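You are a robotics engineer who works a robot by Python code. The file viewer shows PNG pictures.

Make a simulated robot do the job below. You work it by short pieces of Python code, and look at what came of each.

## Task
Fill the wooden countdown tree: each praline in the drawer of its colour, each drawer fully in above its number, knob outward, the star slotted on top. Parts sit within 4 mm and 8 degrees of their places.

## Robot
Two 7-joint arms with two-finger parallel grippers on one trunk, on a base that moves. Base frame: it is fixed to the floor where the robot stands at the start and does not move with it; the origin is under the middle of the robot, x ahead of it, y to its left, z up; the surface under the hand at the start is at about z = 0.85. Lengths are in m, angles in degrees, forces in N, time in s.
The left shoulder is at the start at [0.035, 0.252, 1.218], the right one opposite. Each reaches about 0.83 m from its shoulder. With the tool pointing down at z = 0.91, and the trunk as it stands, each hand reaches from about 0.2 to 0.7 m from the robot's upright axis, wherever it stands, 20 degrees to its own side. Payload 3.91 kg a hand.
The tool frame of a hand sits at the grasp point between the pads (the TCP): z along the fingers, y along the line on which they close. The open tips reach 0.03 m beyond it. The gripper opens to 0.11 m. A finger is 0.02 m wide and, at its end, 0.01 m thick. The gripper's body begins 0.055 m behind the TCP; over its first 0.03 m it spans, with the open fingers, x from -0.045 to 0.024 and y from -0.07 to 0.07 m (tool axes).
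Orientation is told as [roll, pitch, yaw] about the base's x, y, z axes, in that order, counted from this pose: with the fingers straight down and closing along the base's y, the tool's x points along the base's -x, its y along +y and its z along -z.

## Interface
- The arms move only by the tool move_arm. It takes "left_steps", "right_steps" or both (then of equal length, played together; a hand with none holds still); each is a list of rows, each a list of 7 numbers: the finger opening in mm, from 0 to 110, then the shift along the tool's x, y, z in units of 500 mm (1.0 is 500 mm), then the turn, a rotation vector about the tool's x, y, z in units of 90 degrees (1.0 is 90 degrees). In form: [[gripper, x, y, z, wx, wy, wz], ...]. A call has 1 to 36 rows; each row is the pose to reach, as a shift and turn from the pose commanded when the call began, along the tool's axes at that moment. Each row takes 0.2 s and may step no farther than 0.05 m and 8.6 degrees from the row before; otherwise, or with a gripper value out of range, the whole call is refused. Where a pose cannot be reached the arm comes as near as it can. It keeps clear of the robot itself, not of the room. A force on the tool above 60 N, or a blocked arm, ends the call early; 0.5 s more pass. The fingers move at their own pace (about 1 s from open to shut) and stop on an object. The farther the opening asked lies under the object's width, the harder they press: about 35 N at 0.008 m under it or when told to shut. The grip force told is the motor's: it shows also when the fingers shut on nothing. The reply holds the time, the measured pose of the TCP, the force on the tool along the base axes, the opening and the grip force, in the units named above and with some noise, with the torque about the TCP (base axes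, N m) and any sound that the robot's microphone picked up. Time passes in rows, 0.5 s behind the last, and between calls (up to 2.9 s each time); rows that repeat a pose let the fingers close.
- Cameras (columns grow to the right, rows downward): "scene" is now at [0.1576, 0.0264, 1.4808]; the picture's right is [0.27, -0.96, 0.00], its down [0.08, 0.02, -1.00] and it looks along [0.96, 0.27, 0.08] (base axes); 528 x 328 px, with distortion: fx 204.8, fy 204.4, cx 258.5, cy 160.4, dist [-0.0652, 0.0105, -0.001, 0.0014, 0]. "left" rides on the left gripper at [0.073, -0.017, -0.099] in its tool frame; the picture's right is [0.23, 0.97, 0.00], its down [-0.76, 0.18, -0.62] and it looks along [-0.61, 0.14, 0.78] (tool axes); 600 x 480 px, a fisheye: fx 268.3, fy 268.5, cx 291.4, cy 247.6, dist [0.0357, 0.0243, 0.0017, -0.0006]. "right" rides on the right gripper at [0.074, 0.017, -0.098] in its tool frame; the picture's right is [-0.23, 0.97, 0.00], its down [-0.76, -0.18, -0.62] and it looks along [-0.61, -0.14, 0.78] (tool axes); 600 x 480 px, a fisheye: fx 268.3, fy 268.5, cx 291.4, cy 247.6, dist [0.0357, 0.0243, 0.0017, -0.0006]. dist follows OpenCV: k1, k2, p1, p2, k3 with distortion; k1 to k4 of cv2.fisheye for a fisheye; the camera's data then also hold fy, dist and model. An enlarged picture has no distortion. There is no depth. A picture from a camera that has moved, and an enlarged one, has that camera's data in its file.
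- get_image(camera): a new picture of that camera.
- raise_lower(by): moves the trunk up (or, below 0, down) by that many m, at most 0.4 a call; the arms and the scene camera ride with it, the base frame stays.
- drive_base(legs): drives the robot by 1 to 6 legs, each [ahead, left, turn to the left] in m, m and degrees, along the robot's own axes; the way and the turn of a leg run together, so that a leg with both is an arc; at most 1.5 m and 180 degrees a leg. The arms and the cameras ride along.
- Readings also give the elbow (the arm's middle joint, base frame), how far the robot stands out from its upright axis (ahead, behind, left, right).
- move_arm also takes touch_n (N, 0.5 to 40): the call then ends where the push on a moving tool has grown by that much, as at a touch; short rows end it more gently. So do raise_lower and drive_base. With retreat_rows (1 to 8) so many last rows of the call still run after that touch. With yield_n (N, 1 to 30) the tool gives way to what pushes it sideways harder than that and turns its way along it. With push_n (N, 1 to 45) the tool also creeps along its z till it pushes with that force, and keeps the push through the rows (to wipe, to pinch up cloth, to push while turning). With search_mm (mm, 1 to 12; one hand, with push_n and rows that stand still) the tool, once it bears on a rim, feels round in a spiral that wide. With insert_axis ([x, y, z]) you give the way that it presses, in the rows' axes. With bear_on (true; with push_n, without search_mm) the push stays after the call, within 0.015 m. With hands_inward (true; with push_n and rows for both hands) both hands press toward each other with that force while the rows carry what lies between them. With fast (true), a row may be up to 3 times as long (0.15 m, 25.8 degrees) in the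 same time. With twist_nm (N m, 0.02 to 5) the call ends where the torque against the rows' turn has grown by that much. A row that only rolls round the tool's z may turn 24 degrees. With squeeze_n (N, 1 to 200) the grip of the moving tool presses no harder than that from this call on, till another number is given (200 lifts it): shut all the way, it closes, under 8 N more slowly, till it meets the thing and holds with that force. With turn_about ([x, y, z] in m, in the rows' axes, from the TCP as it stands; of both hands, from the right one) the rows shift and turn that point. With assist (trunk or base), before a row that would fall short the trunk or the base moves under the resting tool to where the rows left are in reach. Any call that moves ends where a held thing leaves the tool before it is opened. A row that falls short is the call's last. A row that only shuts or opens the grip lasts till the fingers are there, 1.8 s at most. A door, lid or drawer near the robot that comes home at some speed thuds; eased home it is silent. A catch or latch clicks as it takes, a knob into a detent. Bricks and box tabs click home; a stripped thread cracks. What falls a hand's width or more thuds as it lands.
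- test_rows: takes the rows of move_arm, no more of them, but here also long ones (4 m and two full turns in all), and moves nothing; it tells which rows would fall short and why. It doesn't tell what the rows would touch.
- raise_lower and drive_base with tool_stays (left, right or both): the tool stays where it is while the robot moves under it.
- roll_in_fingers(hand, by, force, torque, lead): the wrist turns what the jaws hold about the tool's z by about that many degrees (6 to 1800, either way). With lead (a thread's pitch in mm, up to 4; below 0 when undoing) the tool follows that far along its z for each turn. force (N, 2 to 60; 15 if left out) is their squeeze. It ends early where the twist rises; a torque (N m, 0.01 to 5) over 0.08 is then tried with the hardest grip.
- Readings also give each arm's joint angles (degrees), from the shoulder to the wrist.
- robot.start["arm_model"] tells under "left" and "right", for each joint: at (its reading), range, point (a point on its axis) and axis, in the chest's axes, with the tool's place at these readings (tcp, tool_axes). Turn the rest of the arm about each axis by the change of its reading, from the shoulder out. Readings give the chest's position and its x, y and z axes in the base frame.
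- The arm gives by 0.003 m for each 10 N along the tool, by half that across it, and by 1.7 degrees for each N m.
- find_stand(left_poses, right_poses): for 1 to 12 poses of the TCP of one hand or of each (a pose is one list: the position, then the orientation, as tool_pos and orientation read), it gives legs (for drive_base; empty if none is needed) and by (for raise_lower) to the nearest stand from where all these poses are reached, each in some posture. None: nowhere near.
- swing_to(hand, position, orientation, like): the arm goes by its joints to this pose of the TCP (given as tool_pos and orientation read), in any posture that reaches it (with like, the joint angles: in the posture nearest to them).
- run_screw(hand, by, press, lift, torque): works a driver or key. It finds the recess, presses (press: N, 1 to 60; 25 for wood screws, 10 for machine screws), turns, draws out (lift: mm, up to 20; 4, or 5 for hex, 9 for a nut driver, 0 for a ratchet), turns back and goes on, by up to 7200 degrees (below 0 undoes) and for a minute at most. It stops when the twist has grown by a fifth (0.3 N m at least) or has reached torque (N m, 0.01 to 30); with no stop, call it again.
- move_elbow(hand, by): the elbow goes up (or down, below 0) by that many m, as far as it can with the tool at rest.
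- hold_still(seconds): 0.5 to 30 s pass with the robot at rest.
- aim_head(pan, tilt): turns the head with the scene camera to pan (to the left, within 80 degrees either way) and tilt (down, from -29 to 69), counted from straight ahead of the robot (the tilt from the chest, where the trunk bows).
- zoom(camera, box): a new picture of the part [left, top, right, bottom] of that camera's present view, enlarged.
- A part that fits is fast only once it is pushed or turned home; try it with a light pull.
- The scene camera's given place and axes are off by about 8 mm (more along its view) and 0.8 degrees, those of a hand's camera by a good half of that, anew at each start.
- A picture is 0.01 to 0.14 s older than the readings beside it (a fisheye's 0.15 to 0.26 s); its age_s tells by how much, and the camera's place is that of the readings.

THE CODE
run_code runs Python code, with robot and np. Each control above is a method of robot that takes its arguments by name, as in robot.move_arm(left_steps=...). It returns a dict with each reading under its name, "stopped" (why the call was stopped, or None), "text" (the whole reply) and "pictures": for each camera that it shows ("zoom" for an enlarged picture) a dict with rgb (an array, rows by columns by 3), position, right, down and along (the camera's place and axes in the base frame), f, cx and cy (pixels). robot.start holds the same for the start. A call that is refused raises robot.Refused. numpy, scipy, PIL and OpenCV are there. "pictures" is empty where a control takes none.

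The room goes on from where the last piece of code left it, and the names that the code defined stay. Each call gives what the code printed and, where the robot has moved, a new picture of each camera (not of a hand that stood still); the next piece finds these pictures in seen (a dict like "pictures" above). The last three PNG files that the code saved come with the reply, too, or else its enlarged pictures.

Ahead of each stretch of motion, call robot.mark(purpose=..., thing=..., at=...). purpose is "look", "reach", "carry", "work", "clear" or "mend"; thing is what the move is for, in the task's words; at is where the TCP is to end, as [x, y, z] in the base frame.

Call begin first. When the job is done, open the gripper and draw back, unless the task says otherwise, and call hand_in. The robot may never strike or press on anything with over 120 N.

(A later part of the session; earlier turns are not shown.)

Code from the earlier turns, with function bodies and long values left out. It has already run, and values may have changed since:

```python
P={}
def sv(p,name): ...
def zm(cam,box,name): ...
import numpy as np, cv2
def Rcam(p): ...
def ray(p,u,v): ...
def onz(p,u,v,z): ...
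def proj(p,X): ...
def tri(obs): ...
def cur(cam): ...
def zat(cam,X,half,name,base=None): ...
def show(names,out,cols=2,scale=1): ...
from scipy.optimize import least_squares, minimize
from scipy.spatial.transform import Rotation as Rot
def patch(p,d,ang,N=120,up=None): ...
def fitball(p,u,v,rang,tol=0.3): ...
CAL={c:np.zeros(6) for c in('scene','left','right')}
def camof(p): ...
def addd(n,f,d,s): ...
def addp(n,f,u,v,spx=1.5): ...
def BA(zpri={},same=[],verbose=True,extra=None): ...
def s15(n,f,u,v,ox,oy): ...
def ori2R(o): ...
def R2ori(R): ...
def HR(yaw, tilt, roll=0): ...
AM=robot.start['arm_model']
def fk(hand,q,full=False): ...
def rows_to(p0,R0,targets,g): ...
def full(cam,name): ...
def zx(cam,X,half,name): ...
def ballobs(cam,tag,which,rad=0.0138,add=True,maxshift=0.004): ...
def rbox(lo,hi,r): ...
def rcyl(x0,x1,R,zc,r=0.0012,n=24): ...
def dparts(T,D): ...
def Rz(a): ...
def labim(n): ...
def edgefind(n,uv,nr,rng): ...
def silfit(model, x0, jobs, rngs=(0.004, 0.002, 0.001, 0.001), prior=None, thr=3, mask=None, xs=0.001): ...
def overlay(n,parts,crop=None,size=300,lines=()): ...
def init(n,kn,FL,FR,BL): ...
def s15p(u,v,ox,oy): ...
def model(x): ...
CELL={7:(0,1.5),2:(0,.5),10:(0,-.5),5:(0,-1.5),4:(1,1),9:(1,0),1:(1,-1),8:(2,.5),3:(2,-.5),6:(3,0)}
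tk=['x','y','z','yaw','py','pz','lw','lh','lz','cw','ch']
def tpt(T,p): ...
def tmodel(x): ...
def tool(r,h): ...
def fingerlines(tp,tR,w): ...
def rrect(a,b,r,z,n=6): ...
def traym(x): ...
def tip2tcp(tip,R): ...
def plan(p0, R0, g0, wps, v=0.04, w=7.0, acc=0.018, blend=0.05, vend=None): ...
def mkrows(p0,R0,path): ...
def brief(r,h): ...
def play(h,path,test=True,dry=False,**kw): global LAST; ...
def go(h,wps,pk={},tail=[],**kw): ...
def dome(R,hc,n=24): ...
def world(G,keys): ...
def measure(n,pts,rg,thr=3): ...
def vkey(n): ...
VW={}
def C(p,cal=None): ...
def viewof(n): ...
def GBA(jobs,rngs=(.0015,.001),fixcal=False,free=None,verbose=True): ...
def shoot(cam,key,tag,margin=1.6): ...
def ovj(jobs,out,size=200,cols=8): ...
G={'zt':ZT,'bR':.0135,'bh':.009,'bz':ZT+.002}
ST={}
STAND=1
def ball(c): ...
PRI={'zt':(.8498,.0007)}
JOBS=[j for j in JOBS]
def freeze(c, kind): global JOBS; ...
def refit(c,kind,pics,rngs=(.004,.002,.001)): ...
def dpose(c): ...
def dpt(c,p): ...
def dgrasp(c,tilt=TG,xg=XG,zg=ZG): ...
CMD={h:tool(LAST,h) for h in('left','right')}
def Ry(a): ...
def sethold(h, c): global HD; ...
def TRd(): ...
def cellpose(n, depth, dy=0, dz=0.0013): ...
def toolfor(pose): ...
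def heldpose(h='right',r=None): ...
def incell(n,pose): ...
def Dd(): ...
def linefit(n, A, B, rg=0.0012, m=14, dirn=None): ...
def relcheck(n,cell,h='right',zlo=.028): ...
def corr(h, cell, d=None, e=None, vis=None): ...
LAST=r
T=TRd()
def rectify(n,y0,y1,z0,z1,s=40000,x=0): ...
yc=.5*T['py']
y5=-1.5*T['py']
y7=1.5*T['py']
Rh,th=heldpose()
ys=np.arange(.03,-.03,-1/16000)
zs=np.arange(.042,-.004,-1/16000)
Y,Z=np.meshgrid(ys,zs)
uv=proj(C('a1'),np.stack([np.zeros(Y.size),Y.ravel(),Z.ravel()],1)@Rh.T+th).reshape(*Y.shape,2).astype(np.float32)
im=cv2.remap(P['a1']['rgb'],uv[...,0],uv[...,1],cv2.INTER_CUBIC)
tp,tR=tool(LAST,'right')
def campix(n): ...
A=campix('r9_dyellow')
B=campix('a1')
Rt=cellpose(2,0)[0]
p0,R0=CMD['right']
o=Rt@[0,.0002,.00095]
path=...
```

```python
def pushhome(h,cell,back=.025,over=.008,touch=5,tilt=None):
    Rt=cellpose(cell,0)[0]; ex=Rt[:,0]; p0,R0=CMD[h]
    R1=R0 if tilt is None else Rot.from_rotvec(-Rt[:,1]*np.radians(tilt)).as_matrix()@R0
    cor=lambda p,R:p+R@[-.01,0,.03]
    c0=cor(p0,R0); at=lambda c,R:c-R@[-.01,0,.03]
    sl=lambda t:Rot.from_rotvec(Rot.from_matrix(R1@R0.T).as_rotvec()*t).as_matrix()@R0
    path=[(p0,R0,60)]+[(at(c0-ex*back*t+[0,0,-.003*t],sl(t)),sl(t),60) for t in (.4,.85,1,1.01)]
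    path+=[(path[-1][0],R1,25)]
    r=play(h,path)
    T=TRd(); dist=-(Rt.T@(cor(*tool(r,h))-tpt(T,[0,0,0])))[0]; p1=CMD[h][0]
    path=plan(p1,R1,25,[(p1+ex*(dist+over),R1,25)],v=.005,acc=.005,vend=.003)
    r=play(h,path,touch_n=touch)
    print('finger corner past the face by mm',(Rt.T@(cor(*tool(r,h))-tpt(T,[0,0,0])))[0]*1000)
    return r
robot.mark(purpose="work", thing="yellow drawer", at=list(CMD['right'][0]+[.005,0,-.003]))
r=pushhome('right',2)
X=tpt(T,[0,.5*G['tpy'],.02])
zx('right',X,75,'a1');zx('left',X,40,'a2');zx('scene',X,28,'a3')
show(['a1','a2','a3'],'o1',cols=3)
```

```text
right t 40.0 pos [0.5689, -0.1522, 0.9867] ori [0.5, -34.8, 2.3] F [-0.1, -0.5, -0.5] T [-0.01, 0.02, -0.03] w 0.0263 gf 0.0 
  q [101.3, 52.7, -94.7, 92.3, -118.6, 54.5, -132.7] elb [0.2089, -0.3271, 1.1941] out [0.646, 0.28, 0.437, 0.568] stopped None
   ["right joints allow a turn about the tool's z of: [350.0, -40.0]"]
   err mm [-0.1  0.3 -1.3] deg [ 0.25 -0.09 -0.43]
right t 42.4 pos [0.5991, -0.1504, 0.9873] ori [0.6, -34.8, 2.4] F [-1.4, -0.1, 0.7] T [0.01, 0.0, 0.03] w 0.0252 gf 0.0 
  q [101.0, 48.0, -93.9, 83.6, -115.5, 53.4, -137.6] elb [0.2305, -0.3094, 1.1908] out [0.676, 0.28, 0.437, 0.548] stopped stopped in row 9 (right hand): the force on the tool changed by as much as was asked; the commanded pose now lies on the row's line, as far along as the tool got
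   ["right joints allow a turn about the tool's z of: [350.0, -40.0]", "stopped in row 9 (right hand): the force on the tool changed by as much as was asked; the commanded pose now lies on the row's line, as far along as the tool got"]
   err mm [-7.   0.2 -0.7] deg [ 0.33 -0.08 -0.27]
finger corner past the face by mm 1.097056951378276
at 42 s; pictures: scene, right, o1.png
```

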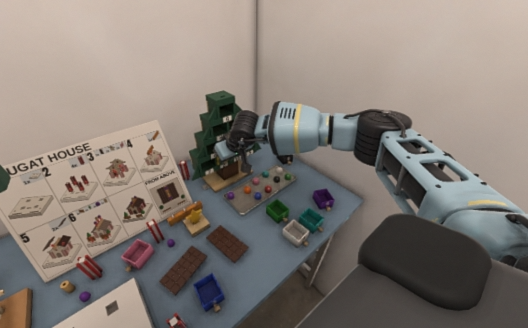

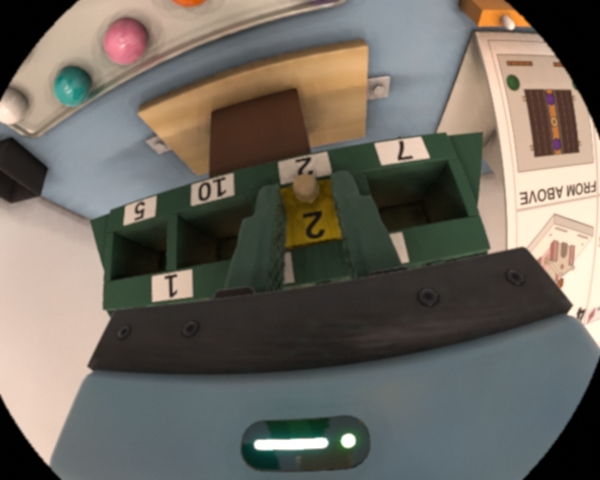

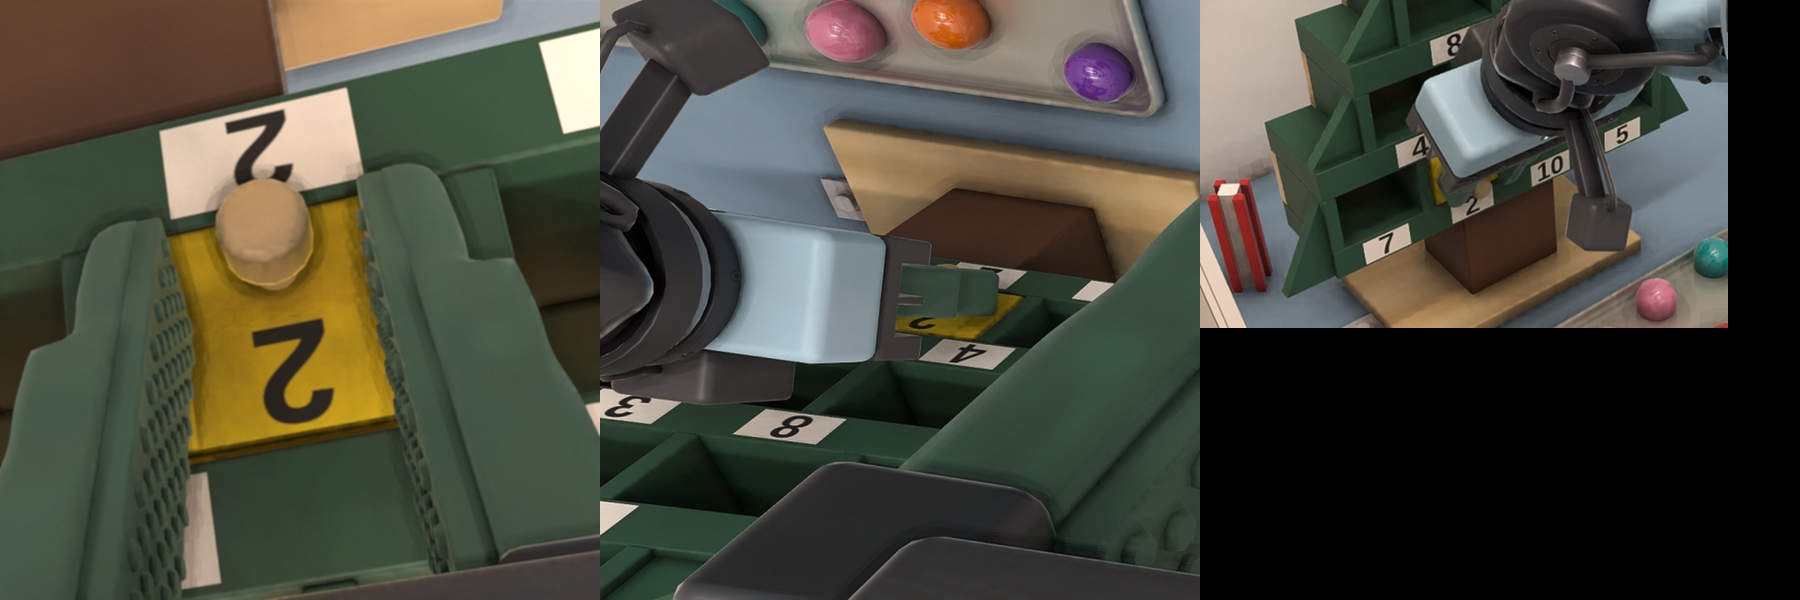

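```python
def mount(h):
    s=1 if h=='right' else -1
    al=np.array([-.607,-.142*s,.782]);al/=np.linalg.norm(al); ri=np.array([-.227*s,.974,0]); ri-=al*(ri@al); ri/=np.linalg.norm(ri)
    return np.array([.074,.017*s,-.098]),np.stack([ri,np.cross(al,ri),al],1)
def retie(p,tp,tR):
    m,Rm=mount(p['cam']); p['position']=tp+tR@m; p['right'],p['down'],p['along']=(tR@Rm).T; p['tool']=(tp,tR)
def cur(cam):
    p=robot.get_image(camera=cam)['pictures'][cam]; p['cam']=cam
    if cam!='scene': retie(p,*tool(LAST,cam))
    return p
_zat0=zat
def zat(cam,X,half,name,base=None):
    p=_zat0(cam,X,half,name,base); p['stand']=STAND
    if cam!='scene': retie(p,*tool(LAST,cam))
    return p
known={'right':[tool(robot.start,'right'),(np.array([0.2097,0.0198,1.3061]),ori2R([0,0,-.2])),(np.array([0.4167,-0.1347,1.0683]),ori2R([0,-25.1,4.0])),(np.array([0.4578,-0.147,0.9305]),ori2R([-.1,-24.8,4.9])),(np.array([0.362,-0.1112,0.8899]),ori2R([-.3,-35,5.8])),(np.array([0.5596,-0.1531,0.9901]),ori2R([.2,-34.7,2.9]))],
'left':[tool(robot.start,'left'),(np.array([0.3024,0.2626,1.3213]),ori2R([0,0,0]))]}
G['dxyellowh'],G['dyyellowh'],G['dayellowh']=[G[a+'yellow'] for a in('dx','dy','da')]
JOBS=[j for j in JOBS if not j[1].startswith('t:C')]
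JOBS+=[('r9_dyellow','d:yellowh'),('r9_kyellow','k:yellowh'),('r9_dgreen','d:green'),('r9_dpink','d:pink')]+[('r10_'+k.replace(':',''),k) for k in ['t:L5','t:L7','t:L9','b:purple','b:orange','b:pink','b:teal','b:white','b:black','d:black']]
import copy
bak=(copy.deepcopy(G),copy.deepcopy(CAL),copy.deepcopy(VW),copy.deepcopy(ST))
print('--- camera data'); res=GBA(JOBS,rngs=(.0015,.001))
for n in sorted({j[0] for j in JOBS}|{'or1'}):
    p=P[n]
    if p['cam']!='scene':
        m,Rm=mount(p['cam']); k=min(known[p['cam']],key=lambda a:np.linalg.norm(a[0]+a[1]@m-p['position']))
        d=np.linalg.norm(k[0]+k[1]@m-p['position'])
        if d>.004: print('far',n,d); continue
        retie(p,*k)
print('--- tied');res=GBA(JOBS,rngs=(.0015,.001,.001))
print({v:((VW[v][:3]*1000).round(1),np.degrees(VW[v][3:]).round(2)) for v in VW})
```

```text
--- camera data
scene [-2.8 -3.6 11.4] [ 0.47  0.08 -1.12] sd [0.5 0.6 0.6] [0.04 0.06 0.05]
left [ 4.4 -0.8  1.2] [ 0.51 -0.28  0.1 ] sd [0.6 0.6 0.6] [0.06 0.06 0.07]
right [-7.9  6.7  6.9] [-0.34 -0.42 -0.53] sd [0.7 0.5 0.6] [0.05 0.05 0.04]
stands {0: array([-0.5, -0.2, -0.8])} [0.4 0.4 0.7]
 view 6 scene [ 0.  -0.1  0.2] [-0.02 -0.02 -0.01] med 0.19
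 view 7 right [-0.4  1.3 -3.5] [ 0.44 -0.19  0.03] med 0.16
 view 10 right [-0.4  0.3  0.3] [-0.03  0.   -0.01] med 0.17
 view 11 scene [ 0. -0.  0.] [0.01 0.02 0.01] med 0.1
 view 13 right [0.3 0.1 0.3] [-0.03  0.04 -0.  ] med 0.1
 view 15 right [ 0.1 -0.3 -0.4] [ 0.01  0.   -0.03] med 0.2
zt=849.6(0.6) bR=13.1(0.0) bh=9.7(0.1) bz=853.4(0.6) bxgreen=499.4(0.7) bygreen=-357.5(0.8) bxwhite=547.0(0.7) bywhite=-356.2(0.9) bxblack=514.6(0.6) byblack=-312.9(0.8) bxteal=562.9(0.6) byteal=-296.5(0.8) bxred=493.2(0.6) byred=-251.9(0.8) bxpink=552.8(0.6) bypink=-240.2(0.8) bxblue=489.8(0.6) byblue=-201.9(0.7) bxorange=534.7(0.6) byorange=-188.6(0.8) bxpurple=547.7(0.5) bypurple=-125.4(0.8) tx=625.1(0.5) ty=-179.4(0.8) tz=950.2(14.1) tyaw=2.8(0.1) tpy=59.3(0.1) tpz=57.2(0.1) tlw=30.4(0.1) tlh=16.7(0.1) tlz=-10.2(14.1) DW=49.6(0.1) DL=57.7(0.1) DH=36.4(0.1) Dkz=10.2(0.1) DkR=6.3(0.0) Dk0=8.0(0.1) Dk1=15.9(0.1) dxgreen=365.5(0.6) dygreen=-209.8(0.7) dagreen=2.1(0.1) dxwhite=271.5(0.6) dywhite=-199.3(0.7) dawhite=6.5(0.2) dxteal=275.1(0.6) dyteal=-271.4(0.7) dateal=6.3(0.2) dxpurple=311.7(0.7) dypurple=-360.0(0.7) dapurple=-24.1(0.2) dxblack=571.0(0.7) dyblack=-428.6(0.9) dablack=-11.6(0.2) dxblue=280.2(0.5) dyblue=82.2(0.6) dablue=-2.3(0.1) dxpink=490.1(0.5) dypink=218.5(0.6) dapink=-58.4(0.2) dxred=617.2(0.8) dyred=545.4(0.9) dared=23.0(0.4) y0=521.3(0.6) y1=-244.8(0.8) y2=4.1(0.1) y3=57.7(0.1) y4=140.3(0.2) y5=10.3(0.4) y6=12.4(0.6) y7=7.1(20.0) bxyellow77=486.1(0.5) byyellow77=-144.6(0.7) dxyellow79=368.7(0.5) dyyellow79=-111.7(0.7) dayellow79=5.5(0.2) dxyellowh=368.3(0.6) dyyellowh=-111.7(0.7) dayellowh=5.7(0.3)
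far or1 0.028506236742684838
--- tied
scene [-2.8 -4.2 11.2] [ 0.49  0.1  -1.12] sd [0.5 0.6 0.6] [0.04 0.06 0.05]
left [2.6 0.6 1.6] [ 0.49 -0.29  0.08] sd [0.6 0.6 0.6] [0.06 0.06 0.07]
right [-8.2  6.5  6.6] [-0.39 -0.36 -0.57] sd [0.7 0.5 0.6] [0.05 0.05 0.05]
stands {0: array([-0.8, -0.4,  0.1])} [0.4 0.4 0.7]
 view 6 scene [-0.1 -0.2  0.2] [-0.01 -0.    0.01] med 0.18
 view 7 right [ 1.2  0.7 -2.7] [ 0.39 -0.22 -0.06] med 0.16
 view 10 right [-0.2  0.4  0.5] [-0.04  0.04  0.01] med 0.17
 view 11 scene [-0.  0.  0.] [ 0.01 -0.01  0.  ] med 0.1
 view 13 right [-0.4 -0.1 -0.3] [-0.   -0.03  0.04] med 0.11
 view 15 right [ 0.3  0.  -0.2] [-0.04 -0.07 -0.03] med 0.19
zt=850.1(0.6) bR=13.1(0.0) bh=9.7(0.1) bz=853.8(0.6) bxgreen=500.0(0.7) bygreen=-358.0(0.8) bxwhite=547.8(0.7) bywhite=-356.6(0.9) bxblack=515.2(0.6) byblack=-313.4(0.8) bxteal=563.6(0.6) byteal=-296.9(0.8) bxred=493.7(0.6) byred=-252.3(0.8) bxpink=553.5(0.6) bypink=-240.6(0.8) bxblue=490.3(0.6) byblue=-202.3(0.7) bxorange=535.2(0.6) byorange=-188.9(0.8) bxpurple=548.2(0.5) bypurple=-125.7(0.8) tx=625.6(0.5) ty=-179.6(0.8) tz=950.5(14.1) tyaw=2.9(0.1) tpy=59.3(0.1) tpz=57.2(0.1) tlw=30.5(0.1) tlh=16.7(0.1) tlz=-9.9(14.1) DW=49.6(0.1) DL=57.7(0.1) DH=36.4(0.1) Dkz=10.2(0.1) DkR=6.3(0.0) Dk0=8.1(0.1) Dk1=16.0(0.1) dxgreen=366.0(0.6) dygreen=-210.2(0.7) dagreen=2.2(0.1) dxwhite=271.9(0.6) dywhite=-199.7(0.7) dawhite=6.5(0.2) dxteal=275.5(0.6) dyteal=-271.8(0.7) dateal=6.3(0.2) dxpurple=312.2(0.7) dypurple=-360.6(0.7) dapurple=-24.0(0.2) dxblack=571.8(0.7) dyblack=-429.1(0.9) dablack=-11.5(0.2) dxblue=280.5(0.5) dyblue=82.0(0.6) dablue=-2.3(0.1) dxpink=490.4(0.5) dypink=218.4(0.7) dapink=-58.3(0.2) dxred=617.6(0.8) dyred=545.0(0.9) dared=23.2(0.5) y0=521.9(0.6) y1=-245.2(0.8) y2=4.2(0.1) y3=57.7(0.1) y4=140.5(0.2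) y5=10.3(0.4) y6=12.4(0.6) y7=7.1(20.0) bxyellow77=486.6(0.5) byyellow77=-144.9(0.7) dxyellow79=369.1(0.5) dyyellow79=-112.0(0.7) dayellow79=5.5(0.2) dxyellowh=369.1(0.6) dyyellowh=-111.8(0.7) dayellowh=5.7(0.3)
{0: (array([-0.1,  0.2,  0.1]), array([-0.03,  0.01, -0.02])), 1: (array([ 0.1, -0.2, -0.1]), array([ 0.04, -0.02,  0.02])), 2: (array([ 0.2, -0.2, -0.1]), array([ 0.05,  0.03, -0.01])), 3: (array([ 0. , -0.1,  0.1]), array([ 0.01,  0.02, -0.02])), 4: (array([0. , 0.1, 0. ]), array([0.  , 0.01, 0.01])), 5: (array([ 0.1,  0. , -0.2]), array([-0.  , -0.  , -0.03])), 6: (array([-0.1, -0.2,  0.2]), array([-0.01, -0.  ,  0.01])), 7: (array([ 1.2,  0.7, -2.7]), array([ 0.39, -0.22, -0.06])), 9: (array([0.2, 0.3, 1.2]), array([-0.07,  0.13,  0.  ])), 10: (array([-0.2,  0.4,  0.5]), array([-0.04,  0.04,  0.01])), 11: (array([-0.,  0.,  0.]), array([ 0.01, -0.01,  0.  ])), 13: (array([-0.4, -0.1, -0.3]), array([-0.  , -0.03,  0.04])), 15: (array([ 0.3,  0. , -0.2]), array([-0.04, -0.07, -0.03]))}
at 42 s; pictures: none, as the robot has not moved
```

```python
lab=G['tz']+G['tlz']; G['tz']=G['zt']+.1004; G['tlz']=lab-G['tz']; G['DH']=.0357; PRI['tlz']=(G['tlz'],.0001); print(G['tz'],G['tlz'])
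src14='''
def bgrasp(c,yaw,tilt=12,h=.0036):
    R=HR(yaw,tilt); return tip2tcp(ball(c)+Rz(yaw)@[.0005,0,h],R),R
def drop(c,yaw=None,tilt=12):
    R=HR(G['da'+c]*1000 if yaw is None else yaw,tilt); return tip2tcp(dpt(c,[G['DL']/2+.0005,0,G['DH']+.0018+.01*np.sin(np.radians(tilt))]),R),R
def chain(h,poses,g=40):
    p0,R0=CMD[h]; return robot.test_rows(**{h+'_steps':mkrows(p0,R0,[(p,R,g) for p,R in poses])})['text']
up=lambda pr,z:(pr[0]+[0,0,z],pr[1])
'''
exec(src14)
DN={'yellow':2,'green':7,'teal':10,'white':4,'black':9,'purple':6,'blue':3,'pink':8,'red':1,'orange':5}
for c in ['teal','green','white','black','purple','blue']:
    for tl in (35,28):
        print(c,tl,chain('right',[up(bgrasp(c,5),.05),bgrasp(c,5),up(drop(c),.03),drop(c),dgrasp(c,tl),up(dgrasp(c,tl),.07),toolfor(cellpose(DN[c],-.01)),toolfor(cellpose(DN[c],.04))]))
```

```text
0.9504509270524802 -0.009866422379188888
teal 35 right hand would fall short: row 1, 2 (row 1: joint 7 at its end (1 is at the shoulder); short by 0.009 m and 1.0 degrees; another posture of the arm reaches the last pose; with assist the robot looks for a place from which the rows are in reach)
teal 28 right hand would fall short: row 1, 2 (row 1: joint 7 at its end (1 is at the shoulder); short by 0.009 m and 1.0 degrees; another posture of the arm reaches the last pose; with assist the robot looks for a place from which the rows are in reach)
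green 35 right hand would fall short: row 1, 2 (row 1: joint 7 at its end (1 is at the shoulder); short by 0.028 m and 3.0 degrees; another posture of the arm reaches the last pose; with assist the robot looks for a place from which the rows are in reach)
green 28 right hand would fall short: row 1, 2 (row 1: joint 7 at its end (1 is at the shoulder); short by 0.028 m and 3.0 degrees; another posture of the arm reaches the last pose; with assist the robot looks for a place from which the rows are in reach)
white 35 right hand would fall short: row 1, 2, 3, 6 (row 1: joint 7 at its end (1 is at the shoulder); short by 0.052 m and 6.0 degrees; another posture of the arm reaches the last pose; with assist the robot looks for a place from which the rows are in reach)
white 28 right hand would fall short: row 1, 2, 3, 6 (row 1: joint 7 at its end (1 is at the shoulder); short by 0.052 m and 6.0 degrees; another posture of the arm reaches the last pose; with assist the robot looks for a place from which the rows are in reach)
black 35 right hand would fall short: row 3, 4, 5 (row 3: joint 7 at its end (1 is at the shoulder); short by 0.15 m and 15.0 degrees; another posture of the arm reaches the last pose; with assist the robot looks for a place from which the rows are in reach)
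black 28 right hand would fall short: row 3, 4, 5, 6 (row 3: joint 7 at its end (1 is at the shoulder); short by 0.15 m and 15.0 degrees; another posture of the arm reaches the last pose; with assist the robot looks for a place from which the rows are in reach)
purple 35 every row is in reach
purple 28 every row is in reach
blue 35 every row is in reach
blue 28 every row is in reach
at 42 s; pictures: scene
```

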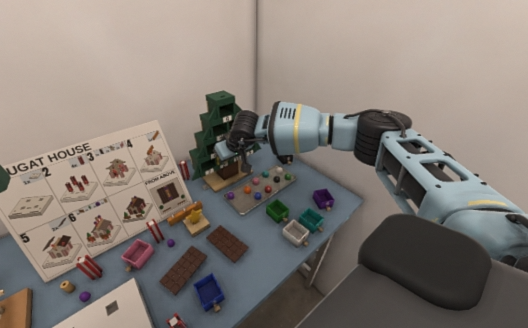

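```python
src15='''
def chest(r=None):
    r=r or LAST; A=np.array(r['chest axes']).T; U,S,Vt=np.linalg.svd(A); return np.array(r['chest position']),U@Vt
def ik(h,p,R,q0,elbz=None,shift=np.zeros(3),turn=0,lim=False):
    cp,ca=chest(); b=np.array(LAST['robot x, y, heading'][:2]+[0]); Q=Rz(turn); cp=Q@(cp-b)+b+shift; ca=Q@ca
    rg=np.array(AM[h]['range'],float)
    def f(q):
        pp,RR,pts=fk(h,q); o=[(cp+ca@pp-p)*100,Rot.from_matrix(ca@RR@R.T).as_rotvec()*20,(q-q0)*1e-4]
        if elbz is not None: o.append([((cp+ca@pts[3])[2]-elbz)*5])
        return np.concatenate(o)
    r=least_squares(f,np.clip(q0,rg[:,0]+3.1,rg[:,1]-3.1) if lim else q0,bounds=(rg[:,0]+3,rg[:,1]-3) if lim else (-np.inf,np.inf))
    pp,RR,pts=fk(h,r.x); return r.x,cp+pts@ca.T,np.linalg.norm(r.fun[:6])
'''
exec(src15)
q0=np.array(LAST['right_joint angles'])
tests={'tealb':bgrasp('teal',-10),'greenb':bgrasp('green',-20),'whiteb':bgrasp('white',-65),'blackdrop':drop('black'),'blackdrop35':drop('black',tilt=30),'blackg':dgrasp('black'),'tealg':dgrasp('teal'),'whiteg':dgrasp('white'),'purpleg':dgrasp('purple'),'blueg':dgrasp('blue'),'c5':toolfor(cellpose(5,.04)),'c6':toolfor(cellpose(6,.04))}
for k,(p,R) in tests.items():
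    for ez in (1.2,1.1,1.02):
        q,pts,e=ik('right',p,R,q0,ez); print(k,ez,q.round(0),'elb',pts[3].round(2),round(e,2))
```

```text
tealb 1.2 [ 106.   45. -121.   57.  -77.   52. -159.] elb [ 0.24 -0.3   1.2 ] 0.0
tealb 1.1 [  76.   44.  -56.   57. -118.   76. -163.] elb [ 0.21 -0.3   1.1 ] 0.0
tealb 1.02 [  62.   20.    7.   57. -170.   93. -186.] elb [ 0.23 -0.2   1.02] 0.0
greenb 1.2 [ 105.   59. -116.   70.  -88.   54. -148.] elb [ 0.18 -0.36  1.2 ] 0.0
greenb 1.1 [  66.   57.  -50.   70. -117.   76. -153.] elb [ 0.15 -0.35  1.1 ] 0.0
greenb 1.02 [  52.   39.   -8.   70. -145.   93. -167.] elb [ 0.16 -0.29  1.02] 0.0
whiteb 1.2 [ 107.   42. -128.   48.  -75.   58. -109.] elb [ 0.25 -0.29  1.2 ] 0.0
whiteb 1.1 [  76.   42.  -51.   48. -129.   82. -115.] elb [ 0.22 -0.29  1.1 ] 0.0
whiteb 1.02 [  68.   18.   14.   48. -188.   92. -139.] elb [ 0.25 -0.19  1.04] 0.01
blackdrop 1.2 [  96.   35. -101.   11.  -72.   62. -195.] elb [ 0.27 -0.25  1.16] 2.44
blackdrop 1.1 [  90.   34.  -38.   11. -131.   68. -196.] elb [ 0.27 -0.25  1.16] 2.44
blackdrop 1.02 [  89.   28.   27.   12. -193.   70. -202.] elb [ 0.27 -0.25  1.16] 2.44
blackdrop35 1.2 [ 107.   48. -132.   41.  -54.   35. -185.] elb [ 0.22 -0.32  1.2 ] 0.0
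blackdrop35 1.1 [  73.   45.  -35.   41. -125.   60. -185.] elb [ 0.2  -0.31  1.1 ] 0.0
blackdrop35 1.02 [  70.   27.   19.   41. -169.   71. -203.] elb [ 0.23 -0.24  1.06] 0.03
blackg 1.2 [ 107.   54. -133.   54.  -66.   22. -174.] elb [ 0.2  -0.34  1.2 ] 0.0
blackg 1.1 [  68.   55.  -51.   54. -114.   47. -174.] elb [ 0.16 -0.34  1.1 ] 0.0
blackg 1.02 [  56.   32.   10.   54. -154.   66. -196.] elb [ 0.19 -0.26  1.02] 0.0
tealg 1.2 [ 106.  105. -127.  132. -146.   34. -133.] elb [-0.08 -0.41  1.2 ] 0.0
tealg 1.1 [ 143.  122. -150.  132. -134.   49. -160.] elb [-0.13 -0.37  1.1 ] 0.0
tealg 1.02 [ 157.  137. -151.  132. -132.   64. -175.] elb [-0.15 -0.32  1.02] 0.0
whiteg 1.2 [  99.   94. -126.  140. -163.   45. -109.] elb [-0.02 -0.42  1.2 ] 0.0
whiteg 1.1 [ 151.  116. -166.  140. -150.   55. -139.] elb [-0.09 -0.39  1.1 ] 0.0
whiteg 1.02 [ 160.  134. -164.  140. -146.   66. -159.] elb [-0.13 -0.33  1.02] 0.0
purpleg 1.2 [ 108.   99. -125.  122. -149.   46. -104.] elb [-0.04 -0.42  1.2 ] 0.0
purpleg 1.1 [ 153.  116. -156.  122. -145.   59. -127.] elb [-0.09 -0.39  1.1 ] 0.0
purpleg 1.02 [ 166.  132. -155.  122. -146.   69. -145.] elb [-0.1  -0.34  1.02] 0.0
blueg 1.2 [ 107.   13. -130.  135. -146.   88.  -41.] elb [ 0.31 -0.13  1.2 ] 0.0
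blueg 1.1 [  87.   24. -112.  135. -155.  100.  -62.] elb [ 0.28 -0.2   1.1 ] 0.0
blueg 1.02 [  67.   29.  -94.  135. -166.  107.  -81.] elb [ 0.22 -0.22  1.02] 0.0
c5 1.2 [ 103.   55.  -97.   73. -101.   47. -160.] elb [ 0.2  -0.34  1.2 ] 0.0
c5 1.1 [  72.   48.  -42.   73. -124.   67. -170.] elb [ 0.19 -0.32  1.1 ] 0.0
c5 1.02 [  62.   21.    5.   73. -158.   86. -193.] elb [ 0.22 -0.21  1.02] 0.0
c6 1.2 [  99.   46.  -59.   80. -116.   82. -155.] elb [ 0.23 -0.31  1.2 ] 0.0
c6 1.1 [  79.   21.   -9.   80. -155.  105. -177.] elb [ 0.28 -0.2   1.1 ] 0.0
c6 1.02 [  79.   10.    5.   81. -171.  109. -189.] elb [ 0.29 -0.14  1.09] 0.02
at 42 s; pictures: none, as the robot has not moved
```

```python
ex=cellpose(2,0)[0][:,0]; p0,R0=CMD['right']
tg,Rg=bgrasp('teal',-3,14); tg=tg+[-.001,0,0]
robot.mark(purpose="reach", thing="teal praline", at=list(tg))
wps=[(p0-ex*.05,R0,25,.025),(tg+[-.008,0,.06],Rg,35,.04),(tg,Rg,35)]
r=go('right',wps,pk=dict(v=.035,acc=.014,vend=.003))
tp,tR=tool(LAST,'right'); print('tip over floor',(tp+.03*tR[:,2]-ball('teal'))*1000)
zx('right',[.79,-.33,.87],60,'a1')
show(['a1'],'o1')
```

```text
right t 44.9 pos [0.5562, -0.2954, 0.887] ori [-0.2, -14.0, -3.2] F [-0.1, 0.0, 0.3] T [0.0, -0.03, -0.01] w 0.0343 gf 0.0 
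  q [93.0, 49.8, -93.3, 60.2, -94.9, 60.1, -164.6] elb [0.2138, -0.3193, 1.1587] out [0.637, 0.28, 0.437, 0.552] stopped None
   ["right joints allow a turn about the tool's z of: [330.0, 0.0]"]
   err mm [0.4 1.2 0.5] deg [-0.19  0.01 -0.25]
tip over floor [-0.1467  1.023   4.0898]
at 45 s; pictures: scene, right, o1.png
```

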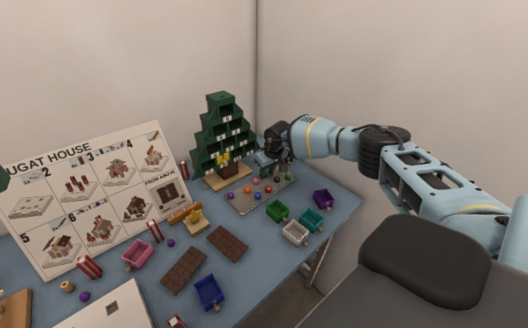

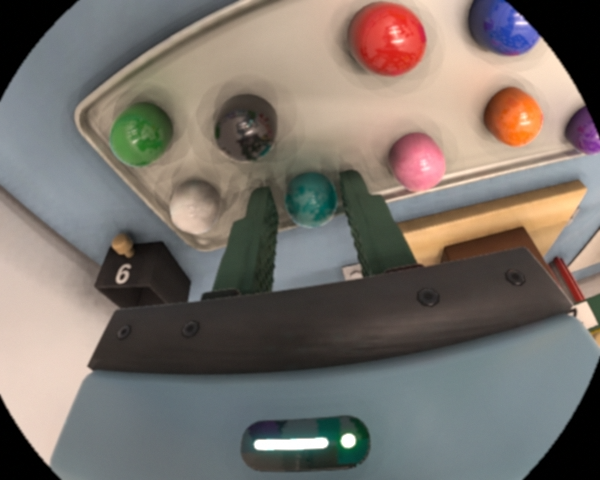

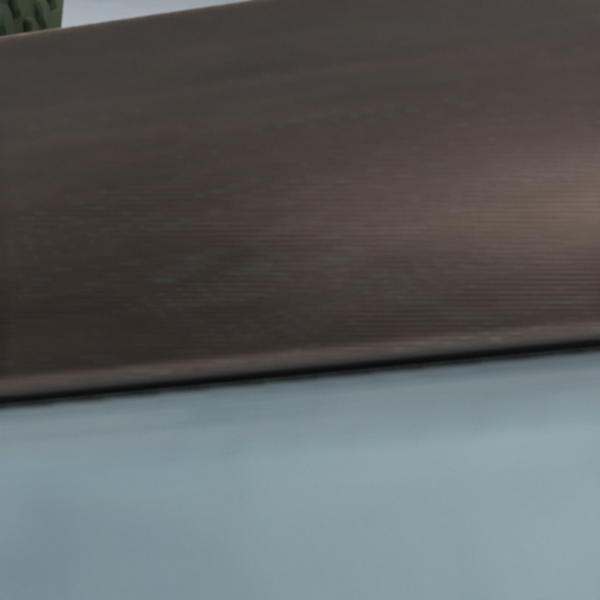

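```python
def gripball(h,c):
    p0,R0=CMD[h]; r=play(h,[(p0,R0,22)],squeeze_n=10)
    assert .0245<r[h+'_grip_width']<.028 and r[h+'_grasp_force']>3,'no hold'
    freeze(c,'b'); return r
def sl(Ra,Rb,t): return Rot.from_rotvec(Rot.from_matrix(Rb@Ra.T).as_rotvec()*t).as_matrix()@Ra
gripball('right','teal')
p0,R0=CMD['right']; tg,Rr=drop('teal',tilt=14)
robot.mark(purpose="carry", thing="teal praline", at=list(tg))
r=go('right',[(p0+[-.012,0,.065],R0,22,.04),(tg+[0.012,0,.03],Rr,22,.035),(tg,Rr,22)],pk=dict(v=.04,acc=.015,vend=.003))
tp,tR=tool(LAST,'right'); print('tip in drawer frame',dpose('teal')[0].T@(tp+.03*tR[:,2]-dpose('teal')[1])*1000)
assert r['right_grip_width']>.0245 and np.linalg.norm(tp-tg)<.003
g2,Rg=dgrasp('teal')
path=[(tg,Rr,57)]+plan(tg,Rr,57,[(g2,Rg,57)],v=.03,w=7,acc=.016,vend=.003)
robot.mark(purpose="reach", thing="teal drawer", at=list(g2))
r=play('right',path)
tp,tR=tool(LAST,'right')
new=[(shoot(cam,'d:teal',cam[0]+'11',1.4),'d:teal') for cam in('right','left','scene')]
L=fingerlines(tp,tR,LAST['right_grip_width']); W=world(G,['d:teal','k:teal'])
show([overlay(n,list(W.values()),1.1,500,lines=L) for n,k in new],'o1',cols=3)
```

```text
right t 46.1 pos [0.5561, -0.2956, 0.8872] ori [-0.2, -14.0, -3.2] F [0.6, 0.8, -0.1] T [0.0, -0.02, -0.02] w 0.0264 gf 9.0 
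  q [93.0, 49.8, -93.3, 60.2, -95.0, 60.1, -164.6] elb [0.2208, -0.3216, 1.1589] out [0.637, 0.28, 0.437, 0.552] stopped None
   ["right joints allow a turn about the tool's z of: [330.0, 0.0]"]
   err mm [0.3 1.  0.7] deg [-0.19  0.01 -0.25]
right t 48.7 pos [0.2991, -0.2691, 0.9188] ori [-0.3, -14.1, 6.1] F [-0.2, -1.0, -1.0] T [-0.01, 0.03, 0.0] w 0.0264 gf 9.2 
  q [92.1, 92.2, -97.7, 125.6, -111.4, 59.6, -147.2] elb [0.0005, -0.4179, 1.2075] out [0.406, 0.28, 0.436, 0.652] stopped None
   ["right joints allow a turn about the tool's z of: [320.0, -20.0]"]
   err mm [ 1.7  0.3 -0.3] deg [-0.28 -0.13 -0.31]
tip in drawer frame [31.0937 -0.0667 39.6533]
right t 50.6 pos [0.2687, -0.2718, 0.8929] ori [-0.2, -35.1, 6.4] F [0.0, 0.0, -0.3] T [0.0, 0.01, -0.02] w 0.0572 gf 0.0 
  q [92.1, 102.8, -115.3, 132.2, -149.4, 32.2, -126.5] elb [-0.065, -0.4165, 1.2152] out [0.406, 0.28, 0.437, 0.652] stopped None
   ["right joints allow a turn about the tool's z of: [320.0, -50.0]"]
   err mm [0.4 0.8 2.3] deg [-0.15 -0.12 -0.05]
at 51 s; pictures: scene, right, o1.png
```

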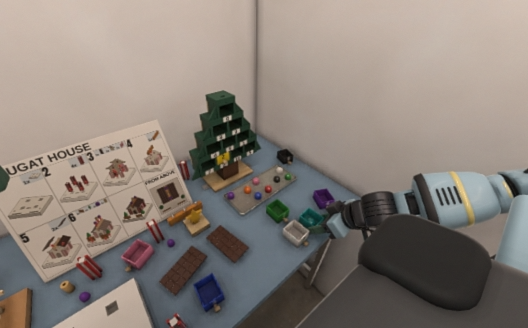

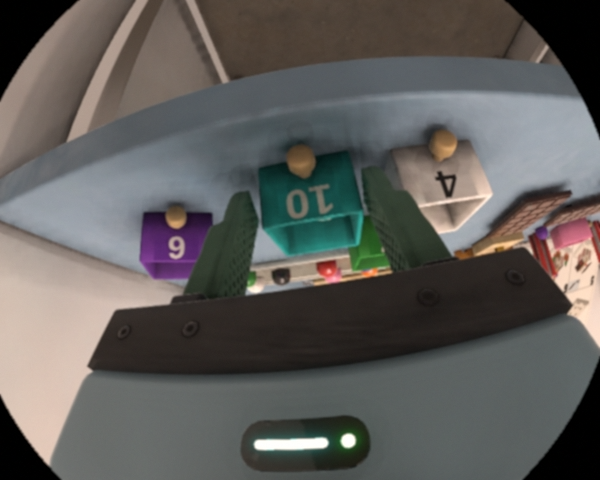

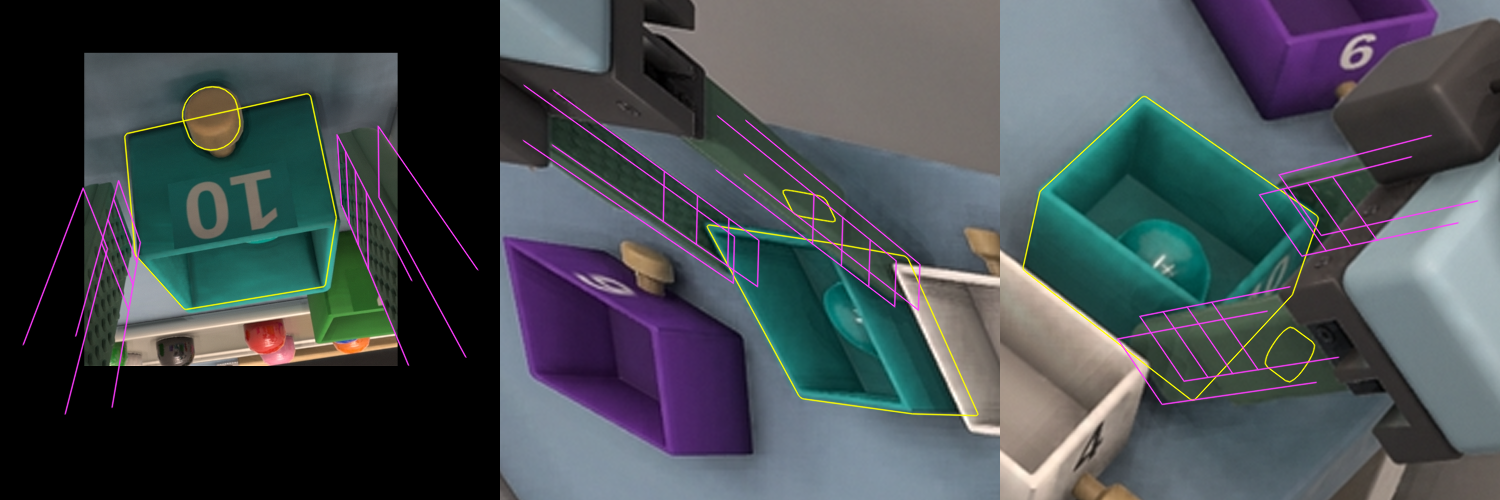

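```python
src16='''
def gripdrawer(h,c):
    p0,R0=CMD[h]; r=play(h,[(p0,R0,42)],squeeze_n=20)
    assert .048<r[h+'_grip_width']<.0512 and r[h+'_grasp_force']>10,'no hold'
    sethold(h,c); freeze(c,'d'); return r
def settle(h):
    global LAST
    LAST=robot.hold_still(seconds=0.5); print('settled',h,LAST[h+'_tool_pos'],LAST[h+'_orientation'],LAST[h+'_ft_force'],'err',((tool(LAST,h)[0]-CMD[h][0])*1000).round(1))
def gaps(h,cell,out='o1'):
    global T
    T=TRd(); Rh,th=heldpose(h); zx(h,Rh@[.04,0,.03]+th,72,'ga'); n='ga'; D=Dd(); w=D['W']/2; f=lambda p:Rh@np.array(p)+th; ey=Rh[:,1]; ez=Rh[:,2]
    d=dict(L=linefit(n,f([.03,w-.0003,D['H']-.0005]),f([.054,w-.0003,D['H']-.0005]),dirn=ey,rg=.002),R=linefit(n,f([.03,-w+.0003,D['H']-.0005]),f([.054,-w+.0003,D['H']-.0005]),dirn=ey,rg=.002),
      top=linefit(n,f([D['L']-.001,-.02,D['H']]),f([D['L']-.001,.02,D['H']]),dirn=ez))
    r,c=CELL[cell]; g=lambda y,z:tpt(T,[-.0003,c*T['py']+y,r*T['pz']+z]); ey=Rz(T['yaw']*1000)[:,1]; e={}
    zb=T['pz']+T['lz']-T['lh']/2; yi=T['py']/2-T['lw']/2
    for s,k in((1,'l'),(-1,'r')):
        if (r+1,c+s*.5) in CELL.values():
            e[k+'y']=linefit(n,g(s*yi,zb+.0015),g(s*yi,zb+.007),dirn=ey,rg=.002); e[k+'z']=linefit(n,g(s*(yi+.002),zb),g(s*(yi+.009),zb),dirn=[0,0,1],rg=.0012)
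    print('drawer',{k:round(v*1000,2) for k,v in d.items()},'labels',{k:round(v*1000,2) for k,v in e.items()}); print('model',incell(cell,(Rh,th)))
    yc=c*T['py']; z0=r*T['pz']
    im=rectify(n,yc-.036,yc+.036,z0+.026,z0+.05,s=20000)
    s=20000; px=lambda y,z:(int((.036-y)*s),int((.05-z)*s))
    cv2.polylines(im,[np.array([px(T['cw']/2,.03),px(T['cw']/2,T['ch']),px(-T['cw']/2,T['ch']),px(-T['cw']/2,.03)])],False,(0,255,255),1)
    W=dparts((Rh,th),D)
    show([im,overlay(n,W+[tmodel([G['t'+k] for k in tk])['C%d'%cell]],1.02,480)],out,cols=1)
    return d,e
'''
exec(src16)
gripdrawer('right','teal')
p0,R0=CMD['right']; st,Rs=toolfor(cellpose(10,-0.004,0,.0008))
robot.mark(purpose="carry", thing="teal drawer", at=list(st))
r=go('right',[(p0+[0.006,0,.075],R0,42,.045),(st+[-.06,-.003,0],Rs,42,.04),(st,Rs,42)],pk=dict(v=.038,acc=.012,vend=.002))
settle('right')
d,e=gaps('right',10)
zx('right',[.79,-.33,.87],45,'or2'); show(['or2'],'o2')
```

```text
right t 51.7 pos [0.2687, -0.2733, 0.8925] ori [-0.2, -35.1, 6.3] F [0.2, -0.6, -0.2] T [-0.01, 0.03, 0.01] w 0.0492 gf 20.7 
  q [92.1, 102.7, -115.4, 132.1, -149.6, 32.1, -126.3] elb [-0.0635, -0.4155, 1.2168] out [0.406, 0.28, 0.436, 0.652] stopped None
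   ["right joints allow a turn about the tool's z of: [320.0, -50.0]"]
   err mm [ 0.4 -0.7  1.9] deg [-0.15 -0.12 -0.15]
drawer in tool [0.0188 0.0008 0.0387] off-square deg [ 0.1548 -0.1636]
right t 54.6 pos [0.5593, -0.2133, 0.9946] ori [-0.6, -34.9, 2.9] F [-0.2, -0.8, -0.2] T [-0.01, -0.02, -0.04] w 0.0492 gf 20.9 
  q [100.7, 59.6, -92.7, 91.9, -114.8, 53.0, -141.7] elb [0.1772, -0.3538, 1.1921] out [0.637, 0.28, 0.436, 0.591] stopped None
   ["right joints allow a turn about the tool's z of: [360.0, -30.0]"]
   err mm [ 0.7 -0.6  0.9] deg [-0.5   0.17 -0.34]
settled right [0.5591, -0.2131, 0.9945] [-0.6, -35.0, 3.1] [0.0, -0.5, 0.3] err [ 0.5 -0.4  0.8]
drawer {'L': 0.55, 'R': -1.82, 'top': 0.57} labels {'ly': 0.69, 'lz': -0.45, 'ry': 0.28, 'rz': -0.37}
model (array([-3.61, -0.94,  1.49]), array([-0.49,  0.1 , -0.14]))
at 55 s; pictures: scene, right, o1.png, o2.png
```

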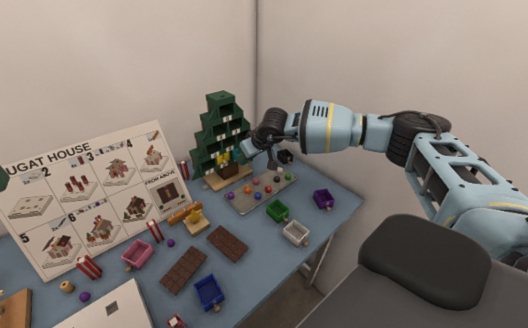

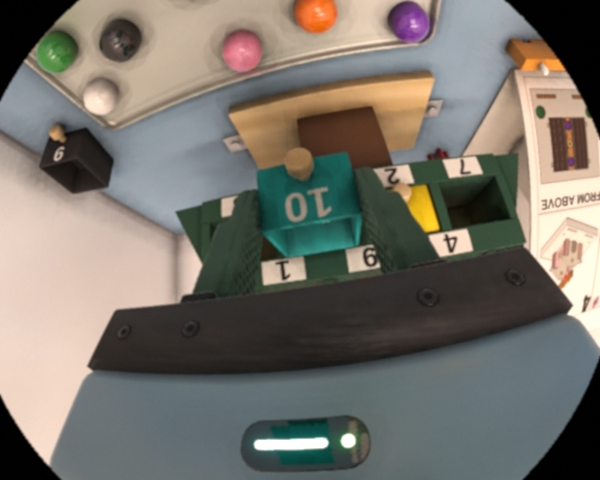

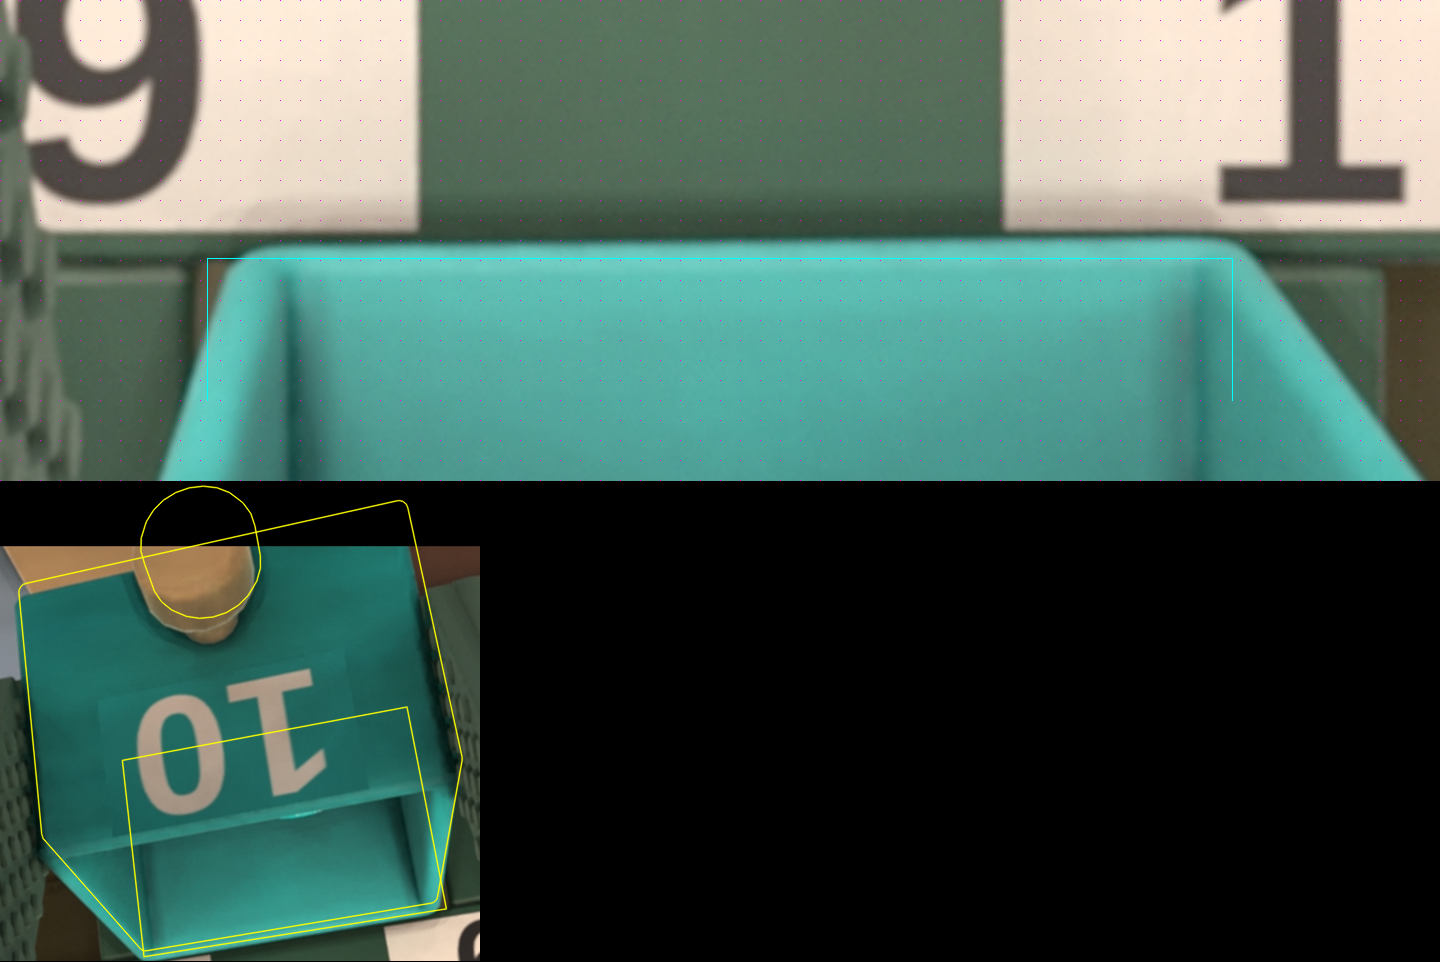

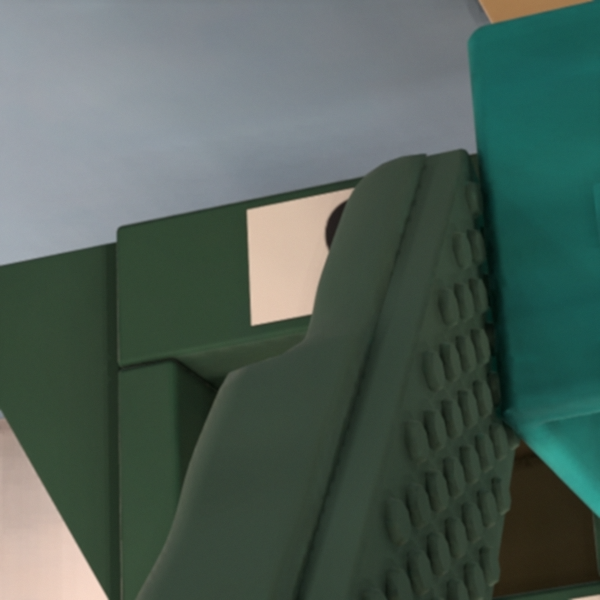

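```python
src17='''
def heldfit(h,n,HD0,freeH=False,show_=True):
    tp,tR=P[n]['tool']; D=Dd()
    def pose(x): return HD0[0]@Rot.from_rotvec(x[3:6]*10).as_matrix(), HD0[1]+HD0[0]@x[:3]
    def m(x):
        R,t=pose(x); D2=dict(D); D2['H']=D['H']+x[6]; b,k=dparts((tR@R,tp+tR@t),D2); return {'b':b,'k':k}
    def mask(n,k,u,X):
        R,t=HD0; l=((X-tp)@tR-t)@R
        if k=='k': return l[:,2]<1
        return ~((l[:,0]<.004)&(abs(l[:,1])<.009))&~((l[:,0]<.012)&(l[:,2]>.012)&(abs(l[:,1])>.02))
    pr=lambda x:np.array([x[0]/.002,x[1]/.0005,x[2]/.01,x[3]*10/.006,x[4]*10/.012,x[5]*10/.008,x[6]/(.003 if freeH else 1e-5)])*.35
    x,e=silfit(m,np.zeros(7),[(n,'b'),(n,'k')],rngs=(.002,.0012,.0007),prior=pr,mask=mask,thr=2)
    print('held fit: shift mm',(x[:3]*1000).round(2),'turn deg',np.degrees(x[3:6]*10).round(2),'dH',round(x[6]*1000,2),'med',round(e,2))
    return pose(x),m(x)
'''
exec(src17)
Rh,th=heldpose(); zx('right',Rh@[.01,0,.022]+th,80,'hf')
HDn,M=heldfit('right','hf',HD,True); a=overlay('hf',list(M.values()),1.05,700)
tpy,tRy=P['r9_dyellow']['tool']; Ry_,ty_=dpose('yellowh'); HDy=(tRy.T@Ry_,tRy.T@(ty_-tpy))
_,M=heldfit('right','r9_dyellow',HDy,True); b=overlay('r9_dyellow',list(M.values()),1.05,700)
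show([a,b],'o1')
HDn,M=heldfit('right','hf',HD,False)
```

```text
held fit: shift mm [-1.25 -0.85  2.32] turn deg [-0.05 -0.24  0.61] dH -0.27 med 0.1
held fit: shift mm [-1.67  0.1   1.25] turn deg [-0.03 -0.33 -0.11] dH -0.42 med 0.09
held fit: shift mm [-1.   -0.85  2.13] turn deg [-0.05 -0.07  0.62] dH -0.0 med 0.09
at 55 s; pictures: o1.png
```

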